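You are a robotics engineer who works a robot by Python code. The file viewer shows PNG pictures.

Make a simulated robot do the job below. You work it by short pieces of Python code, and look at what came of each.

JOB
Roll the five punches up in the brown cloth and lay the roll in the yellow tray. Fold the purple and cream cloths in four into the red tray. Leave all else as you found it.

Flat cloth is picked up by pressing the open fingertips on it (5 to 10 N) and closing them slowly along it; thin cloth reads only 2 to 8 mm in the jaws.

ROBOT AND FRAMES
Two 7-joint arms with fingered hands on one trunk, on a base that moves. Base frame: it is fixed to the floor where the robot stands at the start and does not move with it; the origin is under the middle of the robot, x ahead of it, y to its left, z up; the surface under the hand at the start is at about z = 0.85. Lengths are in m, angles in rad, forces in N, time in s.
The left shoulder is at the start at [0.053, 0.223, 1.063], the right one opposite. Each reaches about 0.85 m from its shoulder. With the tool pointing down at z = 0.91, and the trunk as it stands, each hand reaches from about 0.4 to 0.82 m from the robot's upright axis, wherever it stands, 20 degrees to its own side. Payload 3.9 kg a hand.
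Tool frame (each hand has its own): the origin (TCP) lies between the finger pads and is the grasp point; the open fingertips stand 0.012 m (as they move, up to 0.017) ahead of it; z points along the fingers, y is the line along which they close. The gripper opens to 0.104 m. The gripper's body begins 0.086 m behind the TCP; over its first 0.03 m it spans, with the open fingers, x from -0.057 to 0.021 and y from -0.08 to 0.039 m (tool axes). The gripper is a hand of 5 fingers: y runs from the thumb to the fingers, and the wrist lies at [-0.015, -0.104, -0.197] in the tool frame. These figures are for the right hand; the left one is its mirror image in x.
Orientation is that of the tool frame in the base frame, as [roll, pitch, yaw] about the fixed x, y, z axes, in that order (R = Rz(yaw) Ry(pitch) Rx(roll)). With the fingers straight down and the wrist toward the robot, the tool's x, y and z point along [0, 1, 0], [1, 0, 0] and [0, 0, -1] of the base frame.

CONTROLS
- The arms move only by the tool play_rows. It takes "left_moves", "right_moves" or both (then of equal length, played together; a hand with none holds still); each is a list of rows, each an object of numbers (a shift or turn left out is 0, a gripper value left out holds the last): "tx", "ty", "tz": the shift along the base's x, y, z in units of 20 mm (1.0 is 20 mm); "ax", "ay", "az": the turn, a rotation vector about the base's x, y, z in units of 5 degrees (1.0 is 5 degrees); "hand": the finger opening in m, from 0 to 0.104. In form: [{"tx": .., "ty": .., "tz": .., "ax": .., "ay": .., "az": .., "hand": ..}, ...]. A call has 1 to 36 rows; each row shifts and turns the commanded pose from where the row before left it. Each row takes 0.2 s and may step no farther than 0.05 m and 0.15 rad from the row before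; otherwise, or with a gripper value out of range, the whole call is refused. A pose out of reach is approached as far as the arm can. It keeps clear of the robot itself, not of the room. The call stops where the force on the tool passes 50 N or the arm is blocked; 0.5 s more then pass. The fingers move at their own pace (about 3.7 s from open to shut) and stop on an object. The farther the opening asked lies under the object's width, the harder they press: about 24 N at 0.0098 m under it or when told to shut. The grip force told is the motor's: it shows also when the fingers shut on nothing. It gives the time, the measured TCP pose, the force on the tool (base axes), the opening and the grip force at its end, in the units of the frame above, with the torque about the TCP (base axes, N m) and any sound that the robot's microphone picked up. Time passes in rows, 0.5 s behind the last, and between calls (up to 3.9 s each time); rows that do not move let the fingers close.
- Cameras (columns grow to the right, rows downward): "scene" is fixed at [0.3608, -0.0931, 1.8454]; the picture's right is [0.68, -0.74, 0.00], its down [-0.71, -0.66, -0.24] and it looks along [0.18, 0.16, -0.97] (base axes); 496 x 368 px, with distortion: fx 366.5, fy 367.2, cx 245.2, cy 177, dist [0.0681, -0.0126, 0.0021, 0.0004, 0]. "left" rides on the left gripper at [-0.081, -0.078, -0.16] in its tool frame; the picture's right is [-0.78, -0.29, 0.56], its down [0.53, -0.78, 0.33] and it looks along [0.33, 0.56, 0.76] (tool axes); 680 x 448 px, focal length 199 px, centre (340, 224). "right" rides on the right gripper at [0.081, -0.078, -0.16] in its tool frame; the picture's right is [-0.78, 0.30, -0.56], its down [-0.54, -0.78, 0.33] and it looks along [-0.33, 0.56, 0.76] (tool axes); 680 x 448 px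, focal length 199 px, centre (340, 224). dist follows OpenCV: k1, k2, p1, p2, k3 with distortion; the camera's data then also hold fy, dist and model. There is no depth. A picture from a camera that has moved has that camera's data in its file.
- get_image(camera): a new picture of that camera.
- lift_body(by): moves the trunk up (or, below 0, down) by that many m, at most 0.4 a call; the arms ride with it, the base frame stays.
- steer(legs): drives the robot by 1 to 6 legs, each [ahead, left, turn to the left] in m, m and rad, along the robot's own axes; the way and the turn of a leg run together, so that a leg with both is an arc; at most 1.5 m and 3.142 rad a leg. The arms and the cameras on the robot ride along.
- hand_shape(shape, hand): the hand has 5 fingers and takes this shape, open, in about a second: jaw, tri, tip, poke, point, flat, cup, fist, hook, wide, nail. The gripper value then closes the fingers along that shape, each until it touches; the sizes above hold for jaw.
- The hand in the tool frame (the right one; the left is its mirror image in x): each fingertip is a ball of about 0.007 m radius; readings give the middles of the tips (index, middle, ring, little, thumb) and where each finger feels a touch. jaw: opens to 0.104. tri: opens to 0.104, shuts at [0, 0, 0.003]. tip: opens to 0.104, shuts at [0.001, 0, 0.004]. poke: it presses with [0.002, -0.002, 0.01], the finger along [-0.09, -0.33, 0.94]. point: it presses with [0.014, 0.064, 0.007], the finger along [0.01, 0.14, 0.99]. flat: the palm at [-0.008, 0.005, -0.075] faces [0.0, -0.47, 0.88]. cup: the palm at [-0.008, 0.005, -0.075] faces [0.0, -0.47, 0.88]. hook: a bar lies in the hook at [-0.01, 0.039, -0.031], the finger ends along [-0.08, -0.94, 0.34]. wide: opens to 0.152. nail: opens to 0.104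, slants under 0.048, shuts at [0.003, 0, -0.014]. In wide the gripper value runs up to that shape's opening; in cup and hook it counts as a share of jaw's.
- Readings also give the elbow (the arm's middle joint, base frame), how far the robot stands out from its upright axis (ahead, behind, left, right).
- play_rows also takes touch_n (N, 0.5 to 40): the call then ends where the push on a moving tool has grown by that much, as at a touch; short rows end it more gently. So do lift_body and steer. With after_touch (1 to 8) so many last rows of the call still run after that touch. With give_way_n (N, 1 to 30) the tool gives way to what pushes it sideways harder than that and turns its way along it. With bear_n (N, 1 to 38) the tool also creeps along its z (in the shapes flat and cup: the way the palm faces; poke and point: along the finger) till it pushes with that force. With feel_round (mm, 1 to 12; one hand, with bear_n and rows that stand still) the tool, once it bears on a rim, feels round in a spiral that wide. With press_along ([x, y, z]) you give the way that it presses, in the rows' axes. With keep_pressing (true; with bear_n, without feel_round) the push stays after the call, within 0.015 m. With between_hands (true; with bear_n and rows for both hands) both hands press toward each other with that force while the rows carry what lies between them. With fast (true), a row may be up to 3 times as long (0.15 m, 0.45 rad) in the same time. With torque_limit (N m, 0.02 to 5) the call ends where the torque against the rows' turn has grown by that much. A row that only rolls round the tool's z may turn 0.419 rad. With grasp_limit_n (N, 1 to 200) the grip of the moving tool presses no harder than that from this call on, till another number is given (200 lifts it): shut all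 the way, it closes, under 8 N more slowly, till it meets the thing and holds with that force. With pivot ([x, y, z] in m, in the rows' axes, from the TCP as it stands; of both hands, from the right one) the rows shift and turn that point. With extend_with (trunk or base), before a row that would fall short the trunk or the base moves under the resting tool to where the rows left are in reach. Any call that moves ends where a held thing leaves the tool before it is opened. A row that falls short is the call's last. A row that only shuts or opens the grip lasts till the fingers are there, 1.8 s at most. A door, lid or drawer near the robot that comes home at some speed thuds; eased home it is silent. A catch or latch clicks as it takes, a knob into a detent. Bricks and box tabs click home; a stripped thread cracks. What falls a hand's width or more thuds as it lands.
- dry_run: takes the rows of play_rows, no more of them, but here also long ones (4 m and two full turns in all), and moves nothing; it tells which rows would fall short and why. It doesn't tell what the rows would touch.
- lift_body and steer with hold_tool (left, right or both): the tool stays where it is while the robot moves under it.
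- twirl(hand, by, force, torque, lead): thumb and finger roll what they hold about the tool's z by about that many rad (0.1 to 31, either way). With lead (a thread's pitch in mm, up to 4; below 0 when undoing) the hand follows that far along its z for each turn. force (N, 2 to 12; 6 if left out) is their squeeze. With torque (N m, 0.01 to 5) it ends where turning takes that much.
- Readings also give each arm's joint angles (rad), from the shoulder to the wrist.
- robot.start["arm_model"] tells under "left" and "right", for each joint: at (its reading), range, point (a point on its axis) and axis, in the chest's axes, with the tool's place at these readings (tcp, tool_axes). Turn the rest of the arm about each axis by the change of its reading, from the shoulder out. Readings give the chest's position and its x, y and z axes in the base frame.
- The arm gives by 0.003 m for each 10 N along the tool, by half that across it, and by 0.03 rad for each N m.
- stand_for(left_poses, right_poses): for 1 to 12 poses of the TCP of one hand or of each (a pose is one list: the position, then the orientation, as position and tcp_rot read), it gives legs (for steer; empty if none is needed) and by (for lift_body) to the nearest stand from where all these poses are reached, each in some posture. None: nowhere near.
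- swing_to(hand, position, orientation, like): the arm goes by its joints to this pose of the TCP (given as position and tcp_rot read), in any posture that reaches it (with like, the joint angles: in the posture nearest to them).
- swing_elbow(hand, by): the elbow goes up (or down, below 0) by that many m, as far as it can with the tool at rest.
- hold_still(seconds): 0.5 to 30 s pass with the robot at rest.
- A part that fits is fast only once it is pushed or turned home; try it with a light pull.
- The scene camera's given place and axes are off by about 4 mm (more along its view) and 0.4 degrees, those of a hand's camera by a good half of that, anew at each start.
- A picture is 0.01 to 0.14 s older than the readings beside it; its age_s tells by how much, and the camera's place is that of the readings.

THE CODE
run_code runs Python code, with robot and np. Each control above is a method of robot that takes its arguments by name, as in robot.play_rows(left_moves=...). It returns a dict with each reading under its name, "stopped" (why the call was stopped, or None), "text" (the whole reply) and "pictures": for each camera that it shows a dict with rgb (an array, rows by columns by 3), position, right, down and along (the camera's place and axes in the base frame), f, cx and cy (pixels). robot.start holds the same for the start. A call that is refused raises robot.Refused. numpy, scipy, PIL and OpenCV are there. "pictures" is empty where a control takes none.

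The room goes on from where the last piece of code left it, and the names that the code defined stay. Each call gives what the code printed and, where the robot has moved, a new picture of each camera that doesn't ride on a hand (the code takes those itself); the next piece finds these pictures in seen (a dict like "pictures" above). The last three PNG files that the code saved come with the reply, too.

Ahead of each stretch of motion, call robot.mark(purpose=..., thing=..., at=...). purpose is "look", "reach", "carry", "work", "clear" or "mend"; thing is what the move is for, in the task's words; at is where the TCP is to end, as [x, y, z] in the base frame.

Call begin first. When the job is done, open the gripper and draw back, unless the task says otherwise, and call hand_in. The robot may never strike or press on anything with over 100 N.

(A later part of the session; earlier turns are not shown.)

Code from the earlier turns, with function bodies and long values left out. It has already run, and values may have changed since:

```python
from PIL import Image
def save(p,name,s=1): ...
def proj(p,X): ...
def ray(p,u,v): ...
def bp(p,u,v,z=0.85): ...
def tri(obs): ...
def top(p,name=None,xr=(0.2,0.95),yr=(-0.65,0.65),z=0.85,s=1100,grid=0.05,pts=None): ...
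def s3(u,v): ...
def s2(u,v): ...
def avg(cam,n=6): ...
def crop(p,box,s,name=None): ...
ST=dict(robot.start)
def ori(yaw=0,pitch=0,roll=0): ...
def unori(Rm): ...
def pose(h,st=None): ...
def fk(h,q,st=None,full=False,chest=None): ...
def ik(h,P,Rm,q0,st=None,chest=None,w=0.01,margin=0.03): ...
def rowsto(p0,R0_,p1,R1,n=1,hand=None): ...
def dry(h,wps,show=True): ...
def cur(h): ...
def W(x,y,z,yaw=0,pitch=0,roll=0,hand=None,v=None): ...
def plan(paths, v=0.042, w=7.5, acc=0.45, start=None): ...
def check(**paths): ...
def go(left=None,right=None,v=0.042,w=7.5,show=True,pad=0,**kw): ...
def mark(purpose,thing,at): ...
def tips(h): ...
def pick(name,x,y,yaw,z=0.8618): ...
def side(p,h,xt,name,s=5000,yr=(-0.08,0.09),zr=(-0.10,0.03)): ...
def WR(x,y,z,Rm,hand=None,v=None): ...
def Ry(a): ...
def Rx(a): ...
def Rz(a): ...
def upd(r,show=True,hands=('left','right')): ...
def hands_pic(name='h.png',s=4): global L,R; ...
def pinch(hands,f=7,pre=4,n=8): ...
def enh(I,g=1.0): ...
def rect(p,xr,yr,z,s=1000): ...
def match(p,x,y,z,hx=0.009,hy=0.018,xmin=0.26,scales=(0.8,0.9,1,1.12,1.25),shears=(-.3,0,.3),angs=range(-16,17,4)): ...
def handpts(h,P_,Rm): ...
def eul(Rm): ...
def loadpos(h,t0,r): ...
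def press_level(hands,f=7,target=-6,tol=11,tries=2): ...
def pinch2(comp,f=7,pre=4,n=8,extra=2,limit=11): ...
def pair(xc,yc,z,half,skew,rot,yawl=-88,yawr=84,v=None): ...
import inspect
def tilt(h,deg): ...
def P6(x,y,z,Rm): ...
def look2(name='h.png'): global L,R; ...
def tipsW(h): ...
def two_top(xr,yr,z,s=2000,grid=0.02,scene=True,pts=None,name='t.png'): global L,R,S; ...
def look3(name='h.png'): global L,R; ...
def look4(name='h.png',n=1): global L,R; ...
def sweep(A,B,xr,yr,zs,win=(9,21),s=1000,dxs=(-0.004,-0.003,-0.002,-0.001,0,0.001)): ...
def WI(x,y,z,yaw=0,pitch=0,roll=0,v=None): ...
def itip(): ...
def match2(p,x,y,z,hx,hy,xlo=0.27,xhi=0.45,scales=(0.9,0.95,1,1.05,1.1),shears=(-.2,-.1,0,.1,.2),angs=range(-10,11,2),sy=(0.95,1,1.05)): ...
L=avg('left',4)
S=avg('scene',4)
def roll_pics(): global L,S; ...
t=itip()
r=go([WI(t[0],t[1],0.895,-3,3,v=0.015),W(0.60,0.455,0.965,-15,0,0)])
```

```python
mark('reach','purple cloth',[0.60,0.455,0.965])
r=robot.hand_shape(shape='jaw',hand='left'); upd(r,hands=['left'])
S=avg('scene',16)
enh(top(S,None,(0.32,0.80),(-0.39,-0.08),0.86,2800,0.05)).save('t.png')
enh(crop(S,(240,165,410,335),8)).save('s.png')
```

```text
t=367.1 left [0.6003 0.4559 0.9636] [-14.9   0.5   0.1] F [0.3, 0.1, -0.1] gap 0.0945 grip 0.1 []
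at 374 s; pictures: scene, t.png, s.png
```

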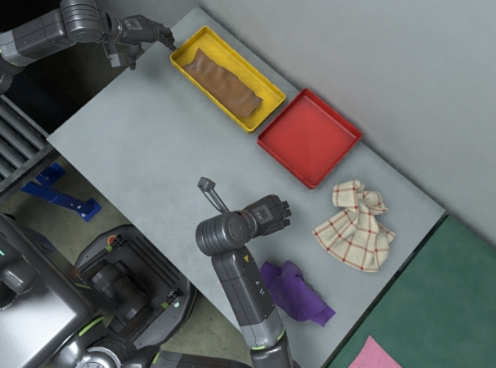

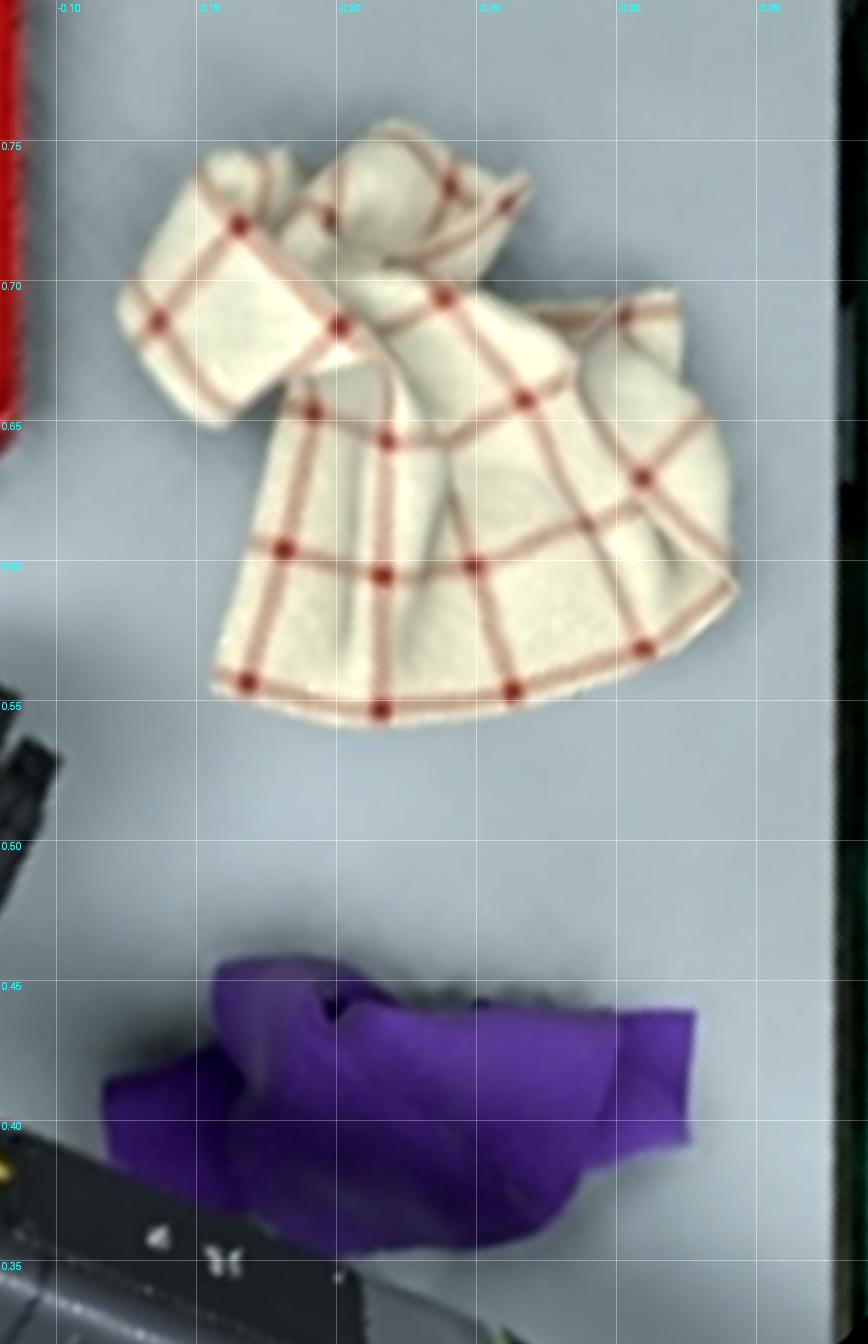

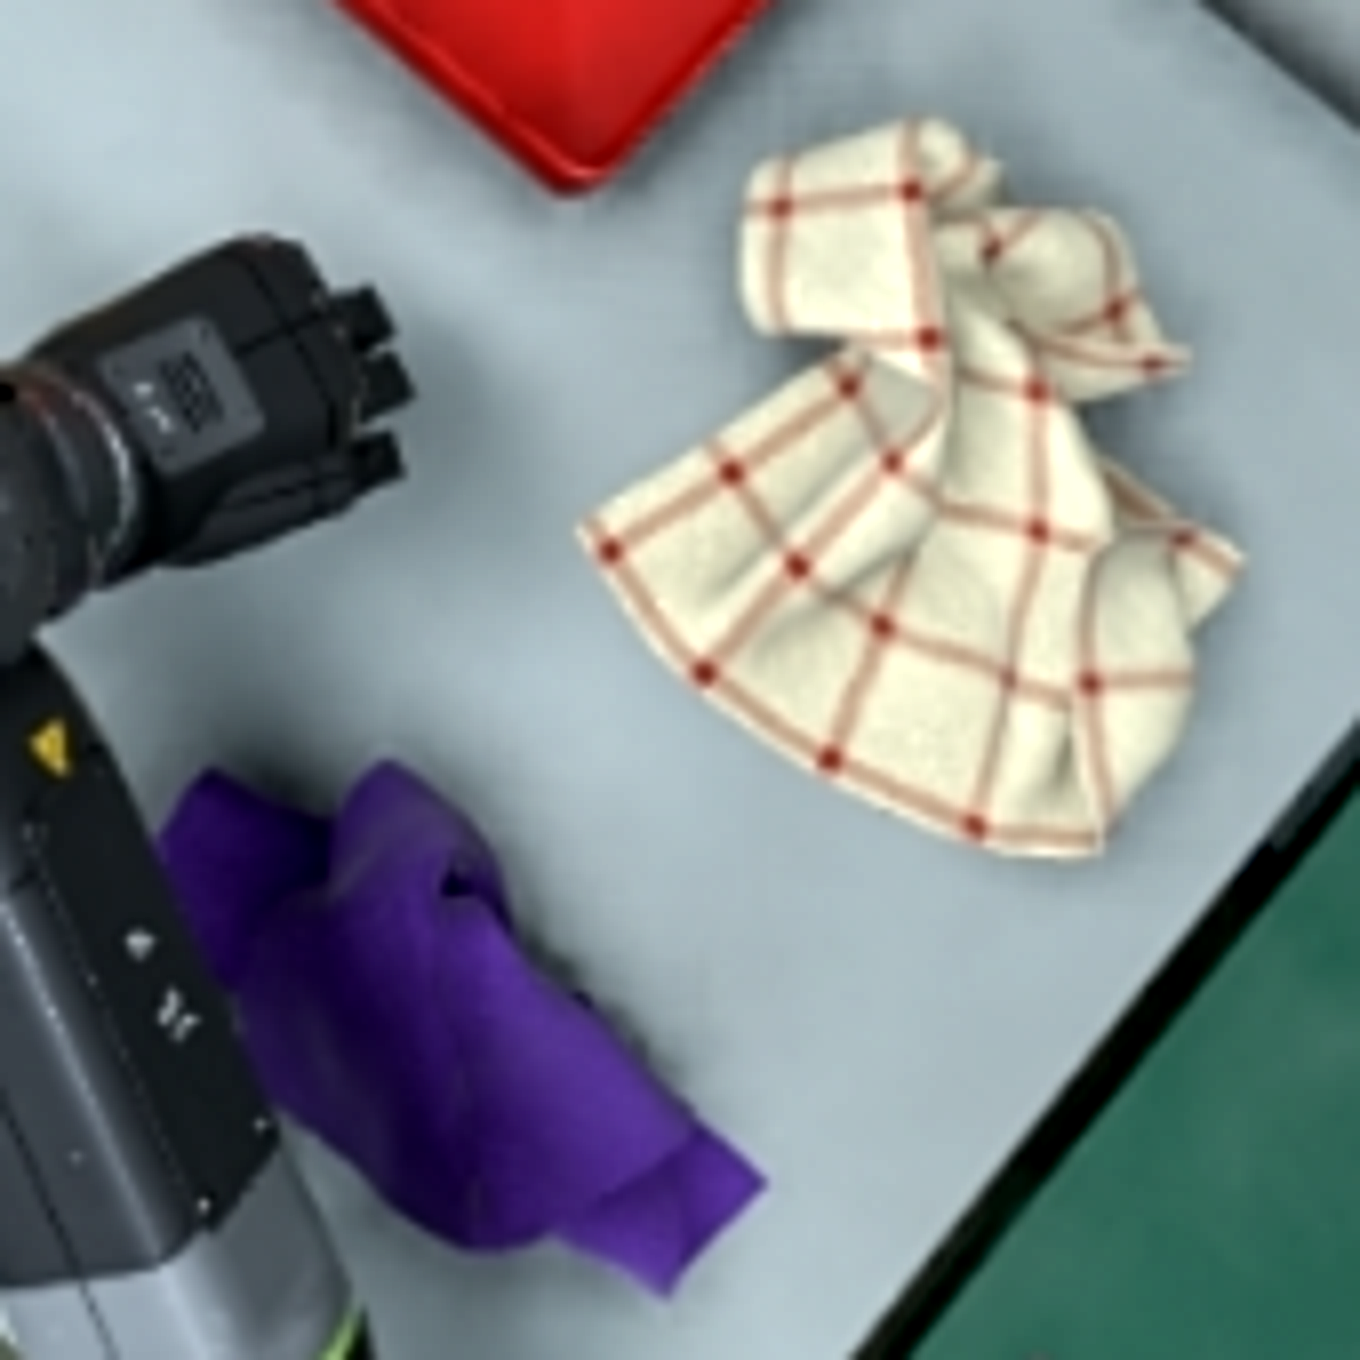

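```python
mark('reach','purple cloth',[0.485,-0.22,0.975])
r=robot.steer(legs=[[0,-0.19,0]]); upd(r); print(ST['robot x, y, heading'])
L,R=avg('left',6),avg('right',6); S=avg('scene',8)
def gam(I,g=0.6): return Image.fromarray((255*(np.asarray(I)/255.)**g).astype(np.uint8))
gam(Image.fromarray(R['rgb']).resize((1360,896),Image.BICUBIC)).save('r.png')
gam(Image.fromarray(L['rgb']).resize((1360,896),Image.BICUBIC)).save('l.png')
```

```text
t=376.3 left [0.6007 0.2699 0.9638] [-15.4   0.2   0.2] F [0.1, 0.0, -0.2] gap 0.0958 grip 0.1 []
 t=376.3 right [ 0.4857 -0.2244  0.9753] [-18.2  -0.2   0.4] F [0.1, 0.4, 0.0] gap 0.0441 grip 0.1 []
[0.0001, 0.0199, 0.003]
at 385 s; pictures: scene, r.png, l.png
```

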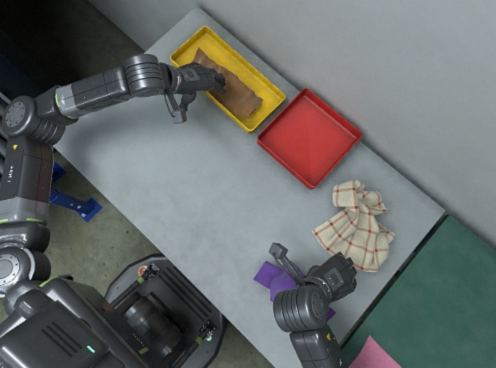

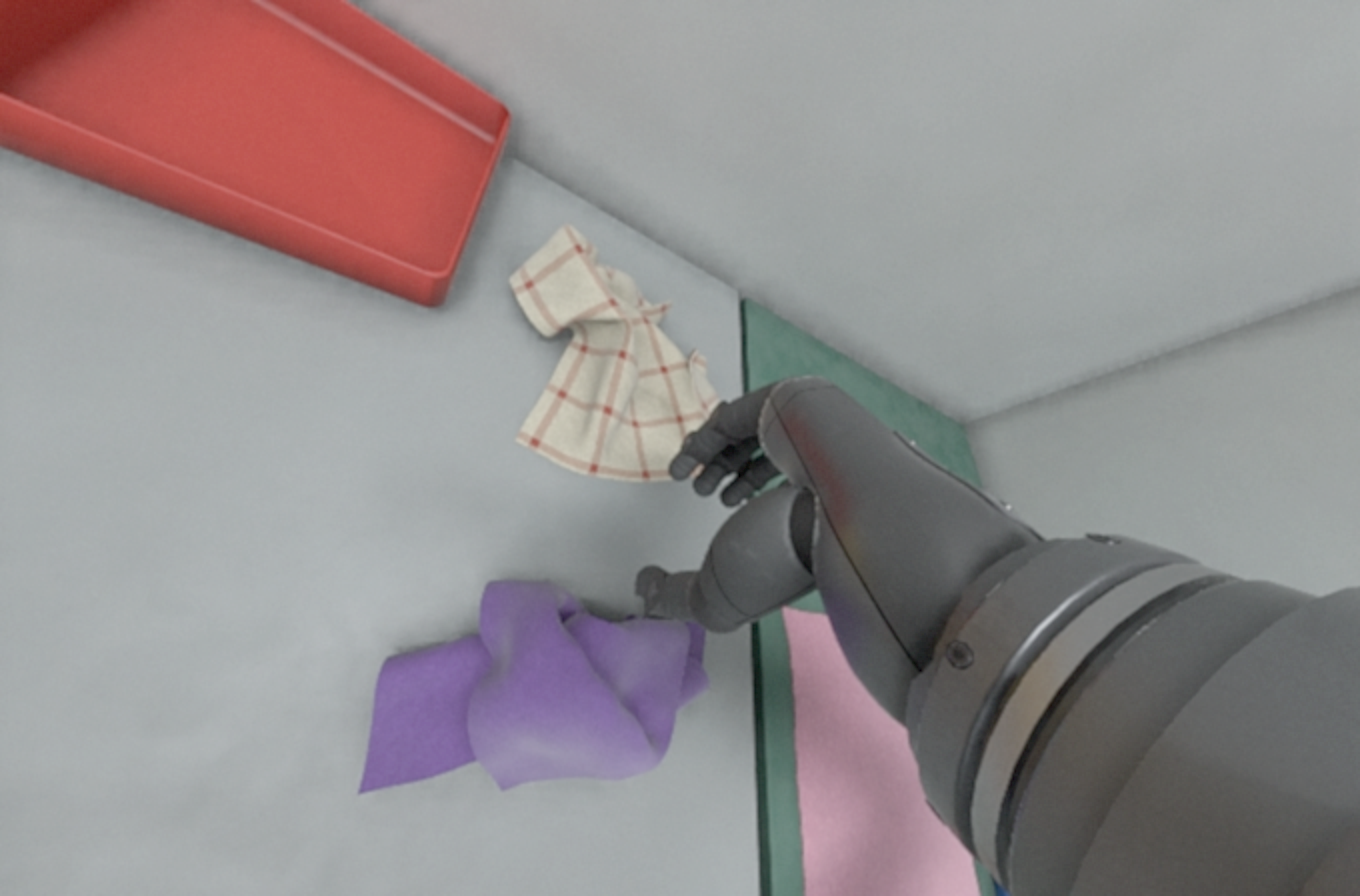

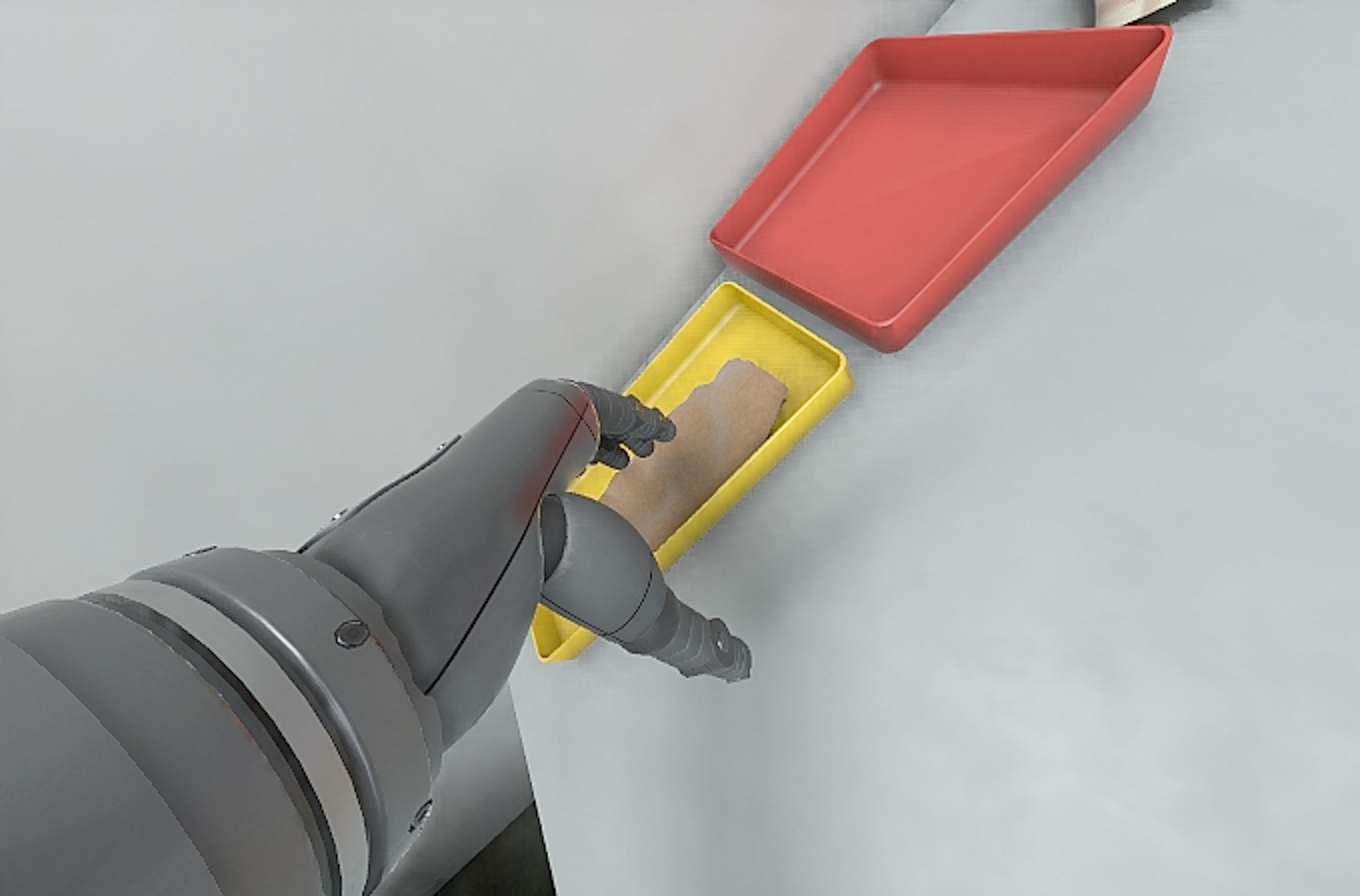

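```python
def stretch(I,lo=None,hi=None,g=0.7):
    a=np.asarray(I).astype(float); m=a[...,2]
    lo=0 if lo is None else lo; hi=hi or np.percentile(m,99)
    return Image.fromarray((255*np.clip((a-lo)/(hi-lo),0,1)**g).astype(np.uint8))
stretch(crop(R,(165,275,370,410),7),10,170).save('r.png')
ims=[stretch(top(p,None,(0.32,0.48),(-0.36,-0.09),0.853,4000,0.02),10,170) for p in (R,S)]
I=Image.new('RGB',(ims[0].width,ims[0].height*2)); I.paste(ims[0],(0,0)); I.paste(ims[1],(0,ims[0].height)); I.save('t.png')
```

```text
at 385 s; pictures: r.png, t.png
```

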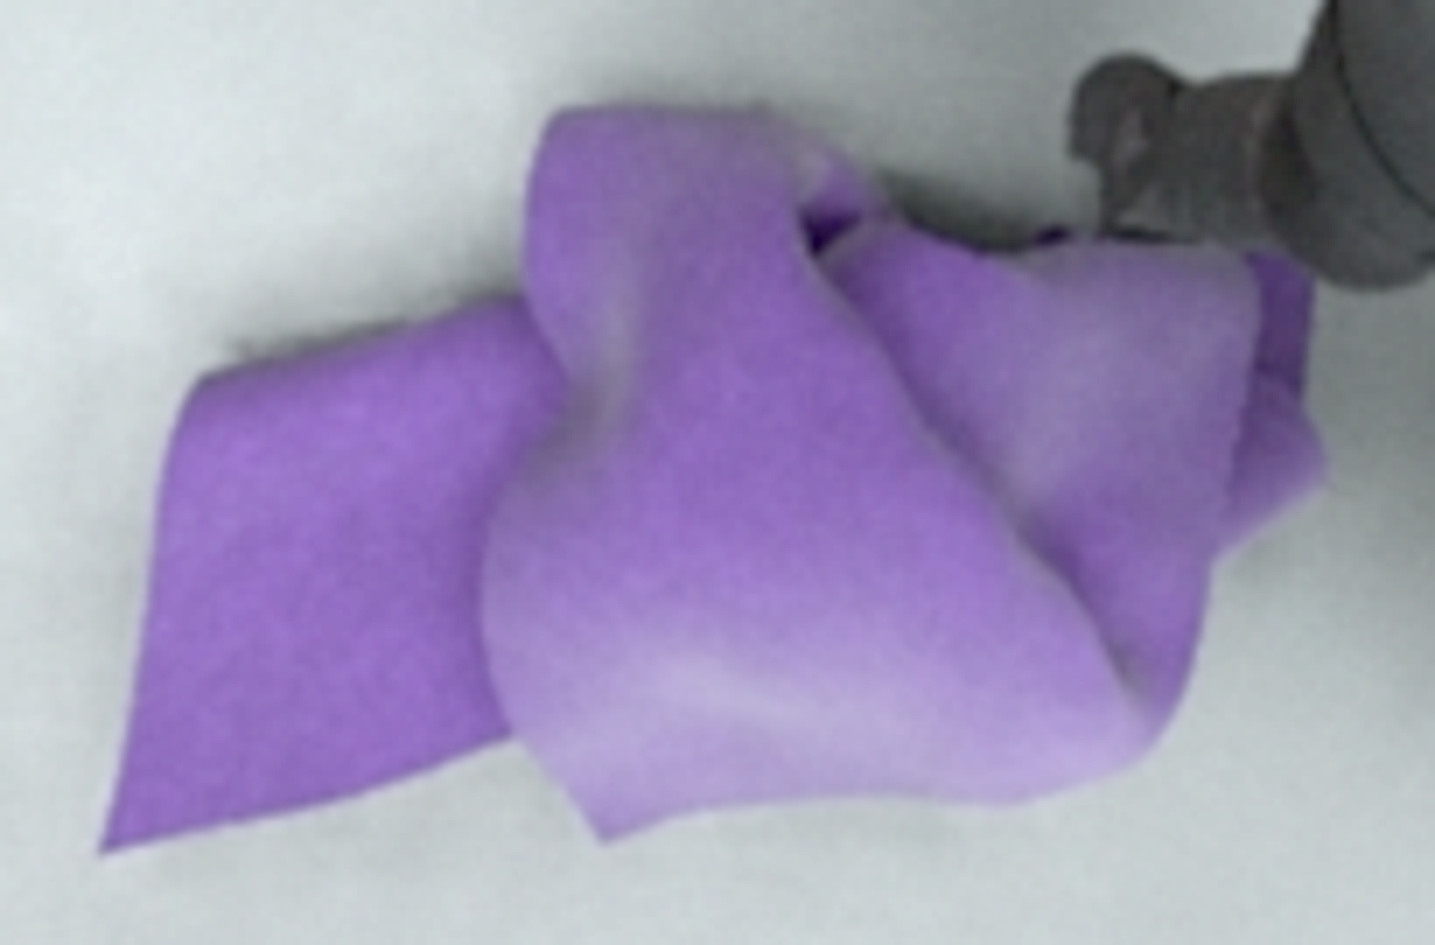

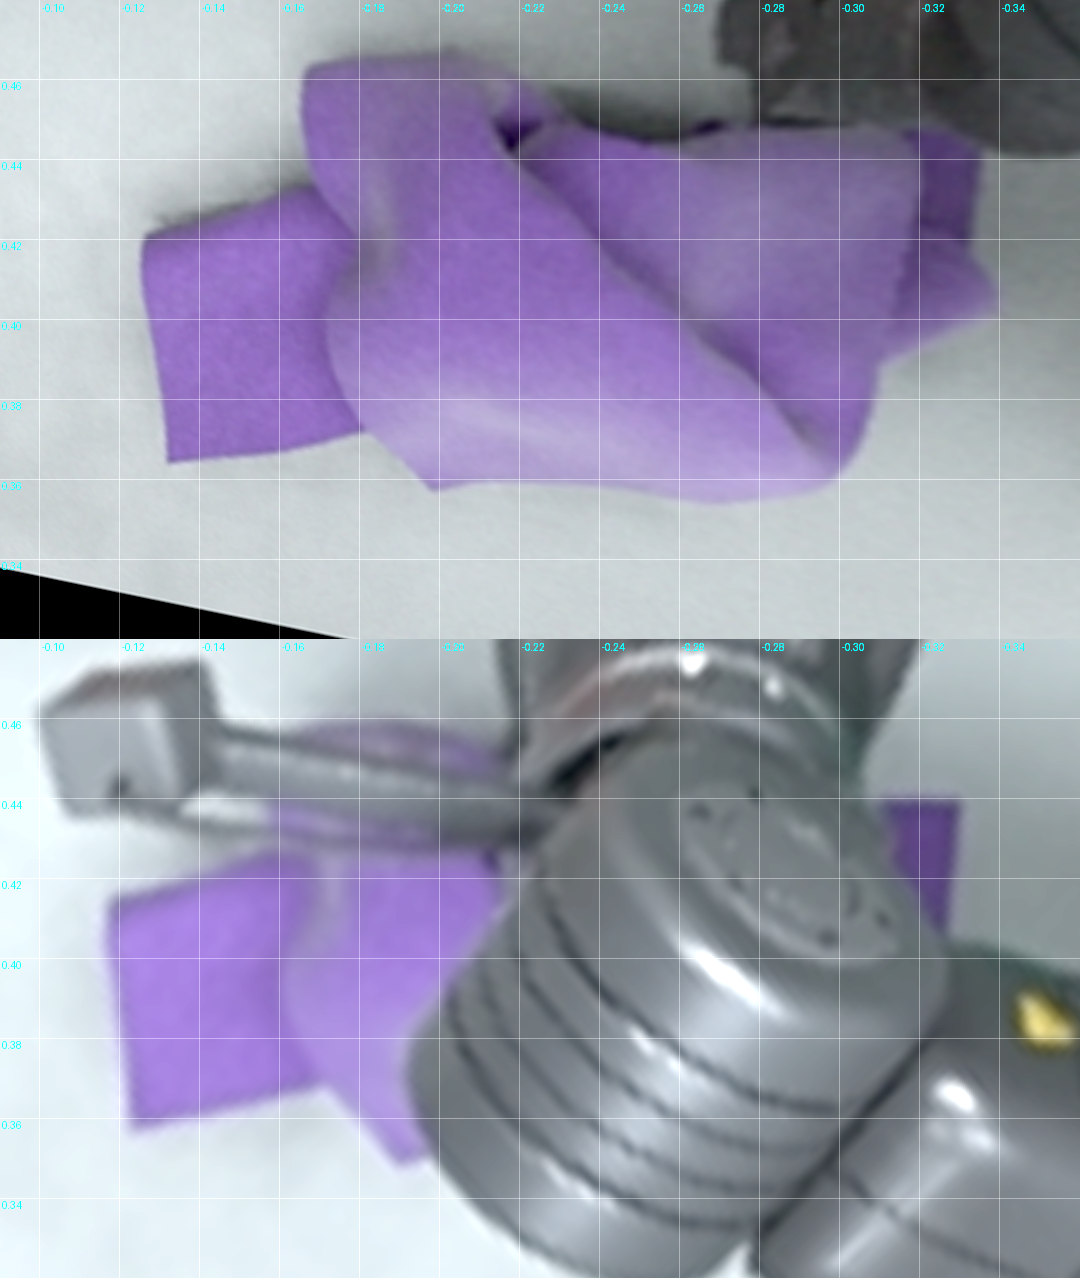

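```python
pl=[W(0.50,0.12,0.96,-45,0,0,hand=0.04),W(0.40,-0.06,0.93,-70,0,0,hand=0.04)]
pr=[W(0.485,-0.27,0.985,10,0,0,hand=0.04),W(0.48,-0.29,0.985,40,0,0,hand=0.04)]
check(left=pl+[W(0.39,-0.15,0.90,-70),W(0.39,-0.15,0.862,-70)],right=pr+[pr[-1],pr[-1]])
check(left=pl+[W(0.39,-0.15,0.90,-30),W(0.39,-0.15,0.862,-30)],right=pr+[pr[-1],pr[-1]])
if check(left=pl,right=pr):
    mark('reach','purple cloth',[0.40,-0.06,0.93])
    r=go(pl,pr)
    L,R=avg('left',4),avg('right',4); S=avg('scene',4)
    gam(Image.fromarray(R['rgb']).resize((1360,896),Image.BICUBIC)).save('r.png')
    gam(Image.fromarray(L['rgb']).resize((1360,896),Image.BICUBIC)).save('l.png')
```

```text
15 rows: every row is in reach
18 rows: every row is in reach
12 rows: every row is in reach
 t=390.6 left [ 0.3998 -0.06    0.9295] [-69.9  -0.1  -0.1] F [0.0, 0.1, -0.2] gap 0.0395 grip 0.1 []
 t=390.6 right [ 0.4804 -0.2897  0.985 ] [40. -0. -0.] F [-0.2, 0.4, 0.1] gap 0.0403 grip 0.0 []
at 391 s; pictures: scene, r.png, l.png
```

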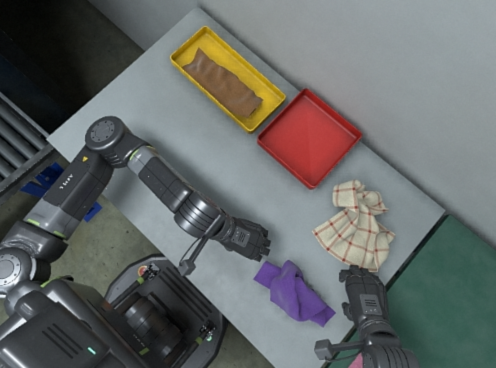

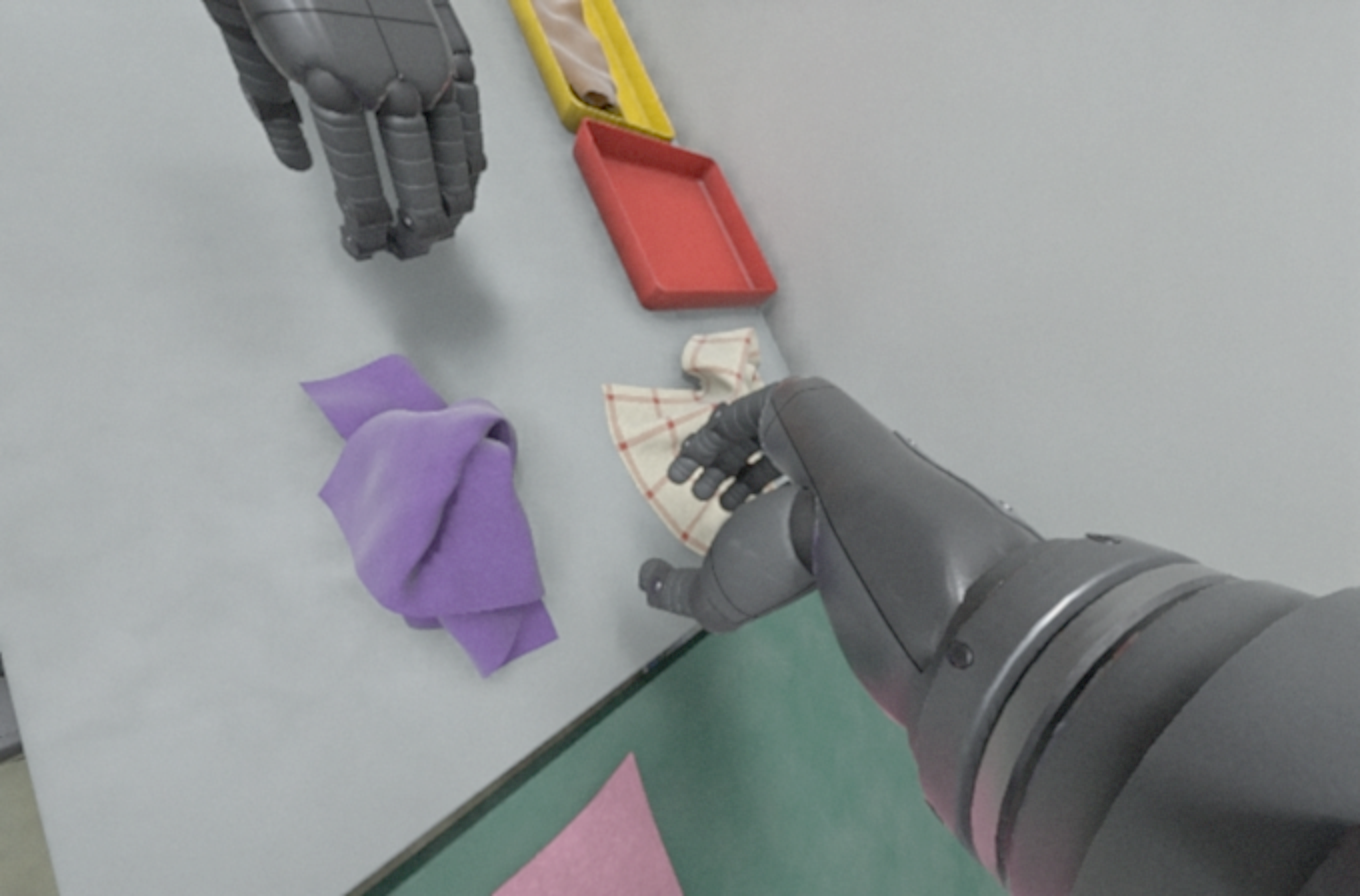

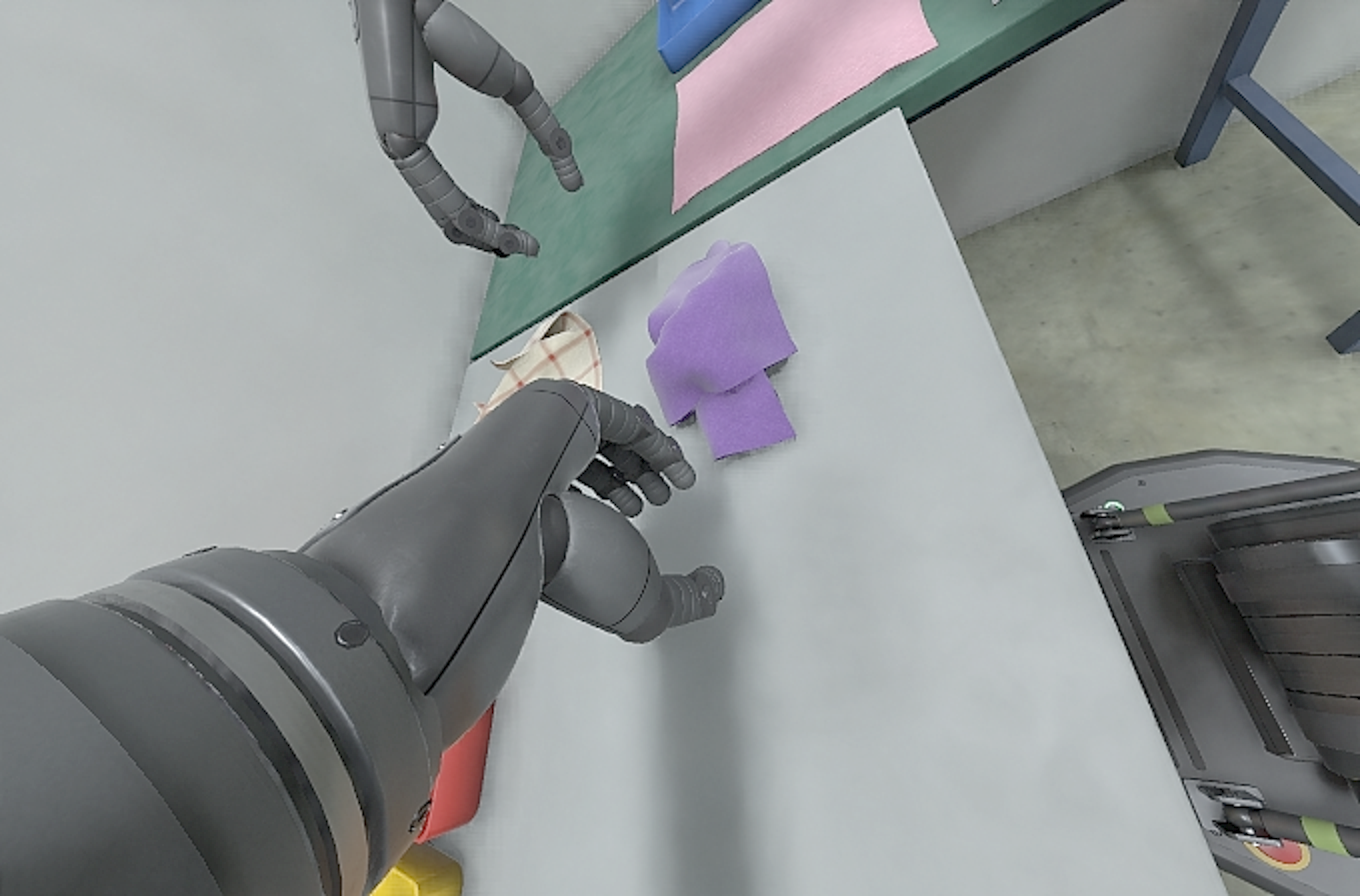

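```python
a=stretch(crop(L,(310,110,420,240),7),10,170); b=stretch(crop(R,(140,165,290,345),5),10,170)
I=Image.new('RGB',(a.width+b.width,max(a.height,b.height))); I.paste(a,(0,0)); I.paste(b,(a.width,0)); I.save('h.png')
R_=avg('right',8)
stretch(crop(R_,(250,0,345,75),12),0,170,0.6).save('r.png')
print('P1',tri([(L,795/2,437/2),(R,300/2,383/2)]))
print('P2',tri([(L,797/2,350/2),(R,320/2,495/2)]))
print('loop',tri([(L,716/2,459/2),(R,400/2,354/2)]))
```

```text
P1 (array([ 0.36616927, -0.12749349,  0.84934673]), [array([-0.5,  0.2]), array([-0.7,  0.2])])
P2 (array([ 0.35768245, -0.19669445,  0.84525508]), [array([-0.9,  0.5]), array([-1.4,  0.7])])
loop (array([ 0.41917313, -0.12059477,  0.86113142]), [array([-0.2,  0.1]), array([-0.2,  0.1])])
at 391 s; pictures: h.png, r.png
```

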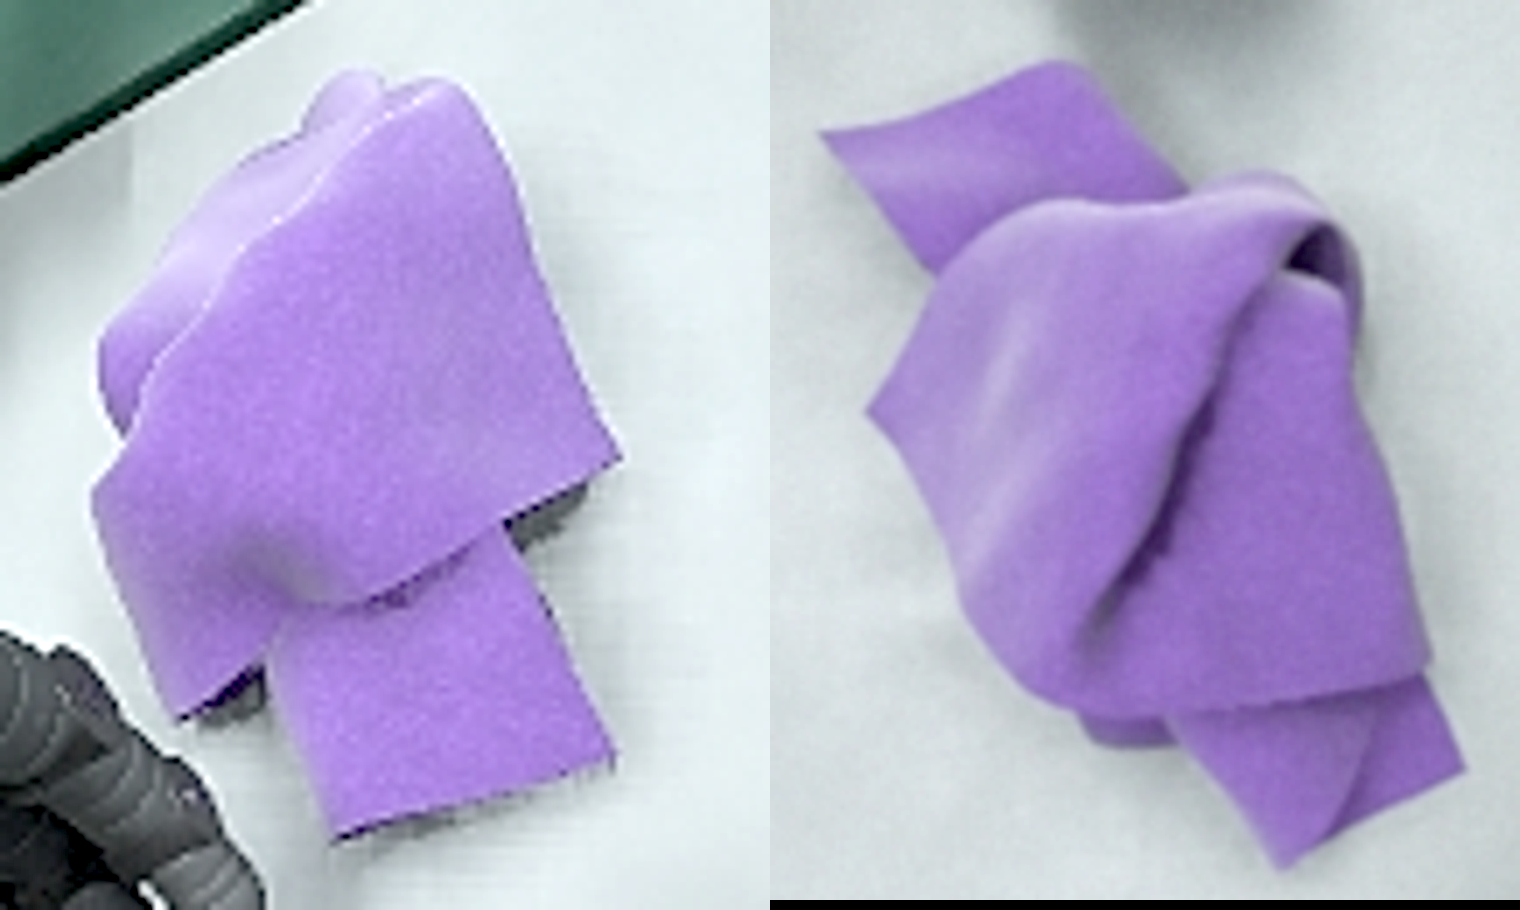

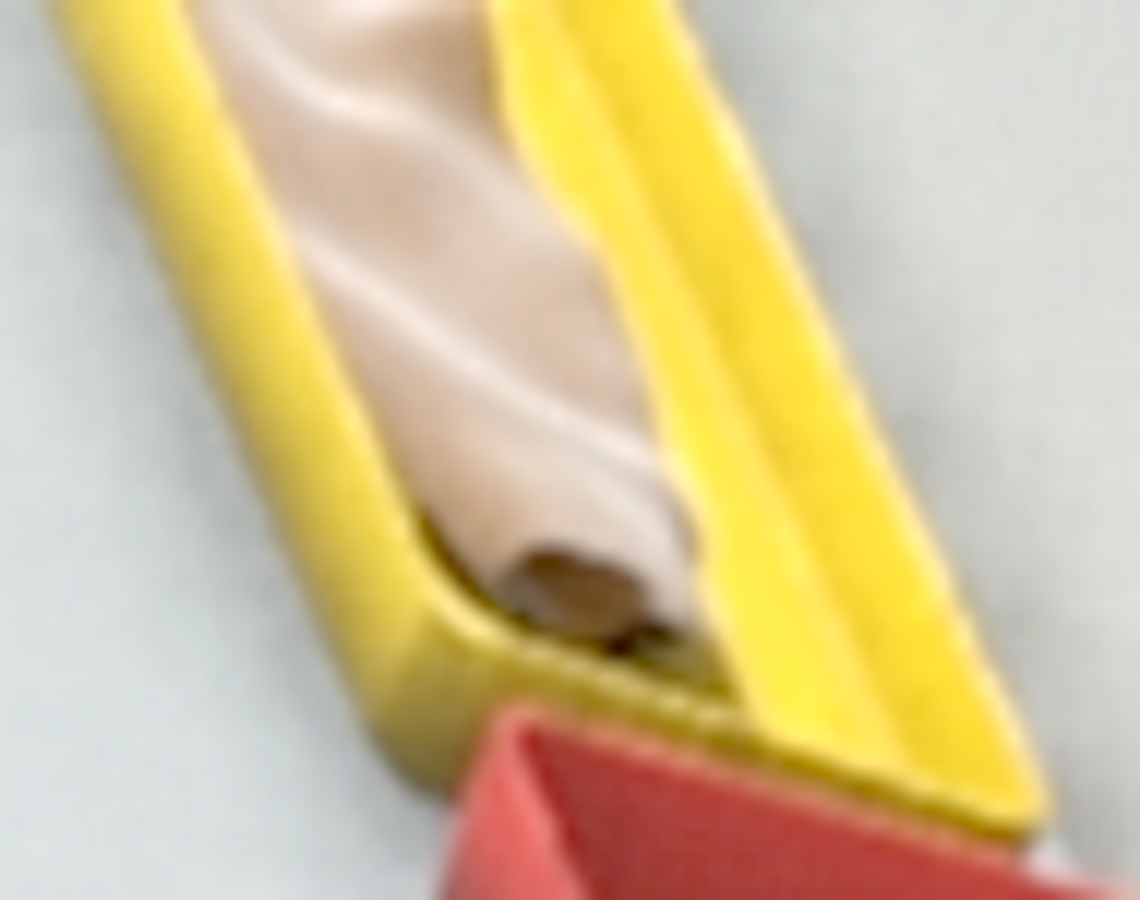

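```python
x,y,yw=0.399,-0.149,-22
pl=[W(0.398,-0.125,0.905,-35,0,0,hand=0.036),W(x,y,0.878,yw,-0.6,0,v=0.02),W(x,y,0.8645,yw,-0.6,0,v=0.007)]
if check(left=pl):
    mark('reach','purple cloth',[x,y,0.863])
    r=go(pl)
    if not r['stopped']:
        r=pinch2({'left':(0,0)},f=7,pre=4,n=8,extra=2,limit=11)
def pp(lbox=(290,150,470,330),rbox=(120,140,320,340),lo=10,hi=170,n=2):
    global L,R
    L,R=avg('left',n),avg('right',n)
    a=stretch(crop(L,lbox,720/(lbox[2]-lbox[0])),lo,hi); b=stretch(crop(R,rbox,720/(rbox[2]-rbox[0])),lo,hi)
    I=Image.new('RGB',(a.width+b.width,max(a.height,b.height))); I.paste(a,(0,0)); I.paste(b,(a.width,0)); I.save('h.png')
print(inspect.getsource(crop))
pp()
```

```text
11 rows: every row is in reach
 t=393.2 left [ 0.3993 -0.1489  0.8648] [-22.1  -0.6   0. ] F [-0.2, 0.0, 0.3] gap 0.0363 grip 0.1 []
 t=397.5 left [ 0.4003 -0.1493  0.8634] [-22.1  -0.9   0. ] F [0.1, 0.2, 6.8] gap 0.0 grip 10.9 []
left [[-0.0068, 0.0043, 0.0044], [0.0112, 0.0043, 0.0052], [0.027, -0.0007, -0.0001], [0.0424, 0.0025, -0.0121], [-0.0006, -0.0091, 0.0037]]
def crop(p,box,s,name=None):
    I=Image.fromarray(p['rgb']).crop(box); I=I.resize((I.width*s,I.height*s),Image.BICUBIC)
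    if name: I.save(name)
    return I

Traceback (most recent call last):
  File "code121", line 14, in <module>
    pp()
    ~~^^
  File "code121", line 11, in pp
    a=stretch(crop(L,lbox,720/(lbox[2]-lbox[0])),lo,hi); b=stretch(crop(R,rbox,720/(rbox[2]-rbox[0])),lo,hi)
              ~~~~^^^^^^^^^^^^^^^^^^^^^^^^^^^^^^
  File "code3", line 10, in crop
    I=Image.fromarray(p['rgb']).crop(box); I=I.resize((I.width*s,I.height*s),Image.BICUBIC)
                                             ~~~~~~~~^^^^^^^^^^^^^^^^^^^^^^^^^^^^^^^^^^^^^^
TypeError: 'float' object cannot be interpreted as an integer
at 398 s; pictures: scene
```

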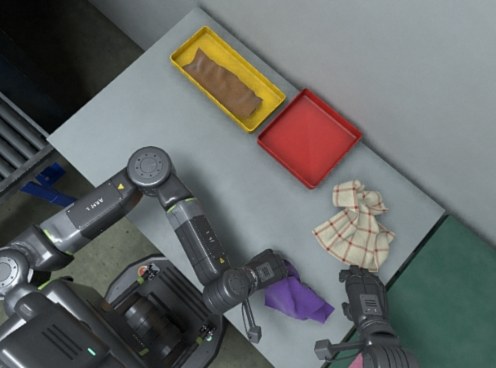

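```python
def crop(p,box,s,name=None):
    I=Image.fromarray(p['rgb']).crop(box); I=I.resize((int(I.width*s),int(I.height*s)),Image.BICUBIC)
    if name: I.save(name)
    return I
pp((290,120,520,330),(120,140,320,340))
```

```text
at 398 s; pictures: h.png
```

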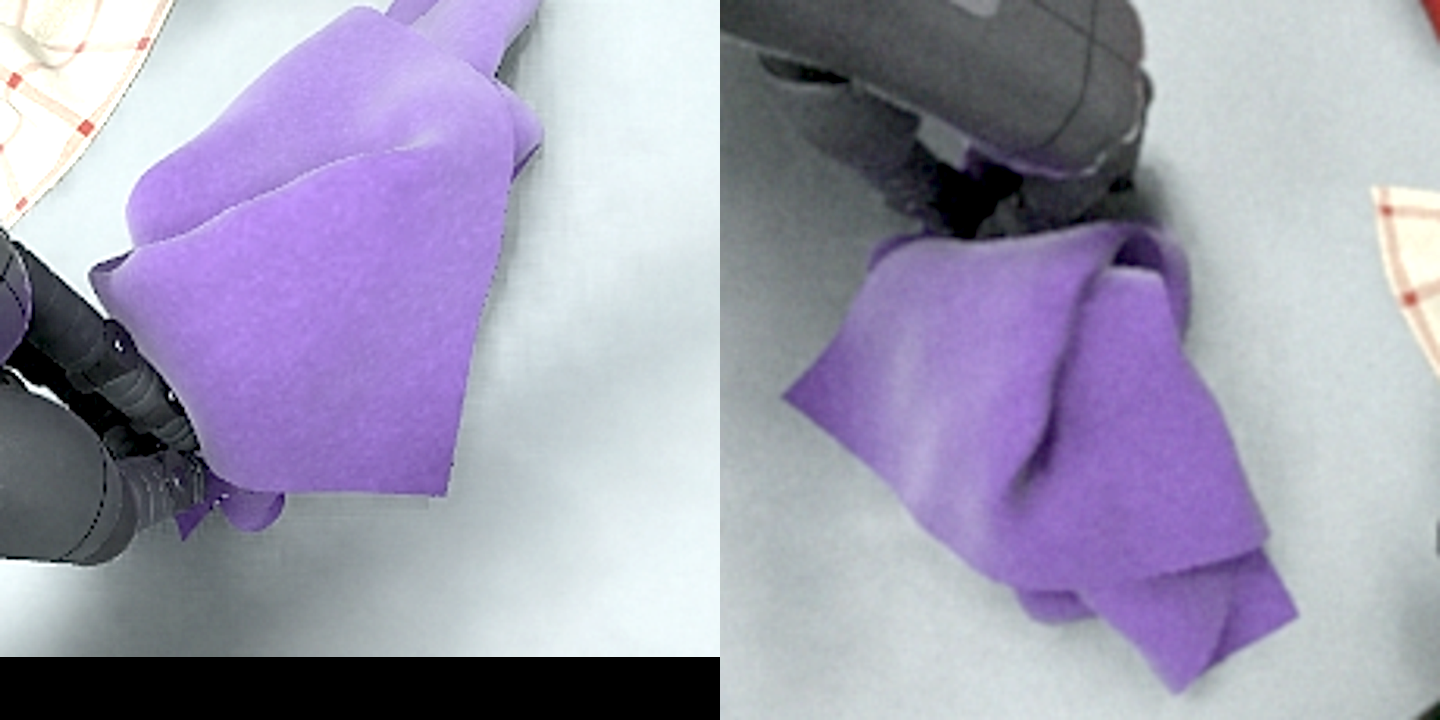

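```python
pl=[W(0.402,-0.143,0.90,-25,0,0,v=0.015),W(0.42,-0.13,1.03,-45,-10,0),W(0.46,-0.08,1.23,-60,-40,0)]
if check(left=pl):
    mark('work','purple cloth',[0.46,-0.08,1.23])
    r=go(pl,pad=2); print(ST['left_fingertips'])
    L,R=avg('left',1),avg('right',1)
    gam(Image.fromarray(R['rgb']).resize((1360,896),Image.BICUBIC)).save('r.png')
    gam(Image.fromarray(L['rgb']).resize((1360,896),Image.BICUBIC)).save('l.png')
```

```text
13 rows: every row is in reach
 t=401.2 left [ 0.4591 -0.0799  1.2263] [-60.2 -39.3   0.3] F [0.1, 0.1, -0.5] gap 0.0 grip 10.4 []
[[-0.0069, 0.0052, 0.0049], [0.0115, 0.0024, 0.0044], [0.027, -0.0007, -0.0001], [0.0424, 0.0025, -0.0121], [-0.0009, -0.008, 0.0037]]
at 402 s; pictures: scene, r.png, l.png
```

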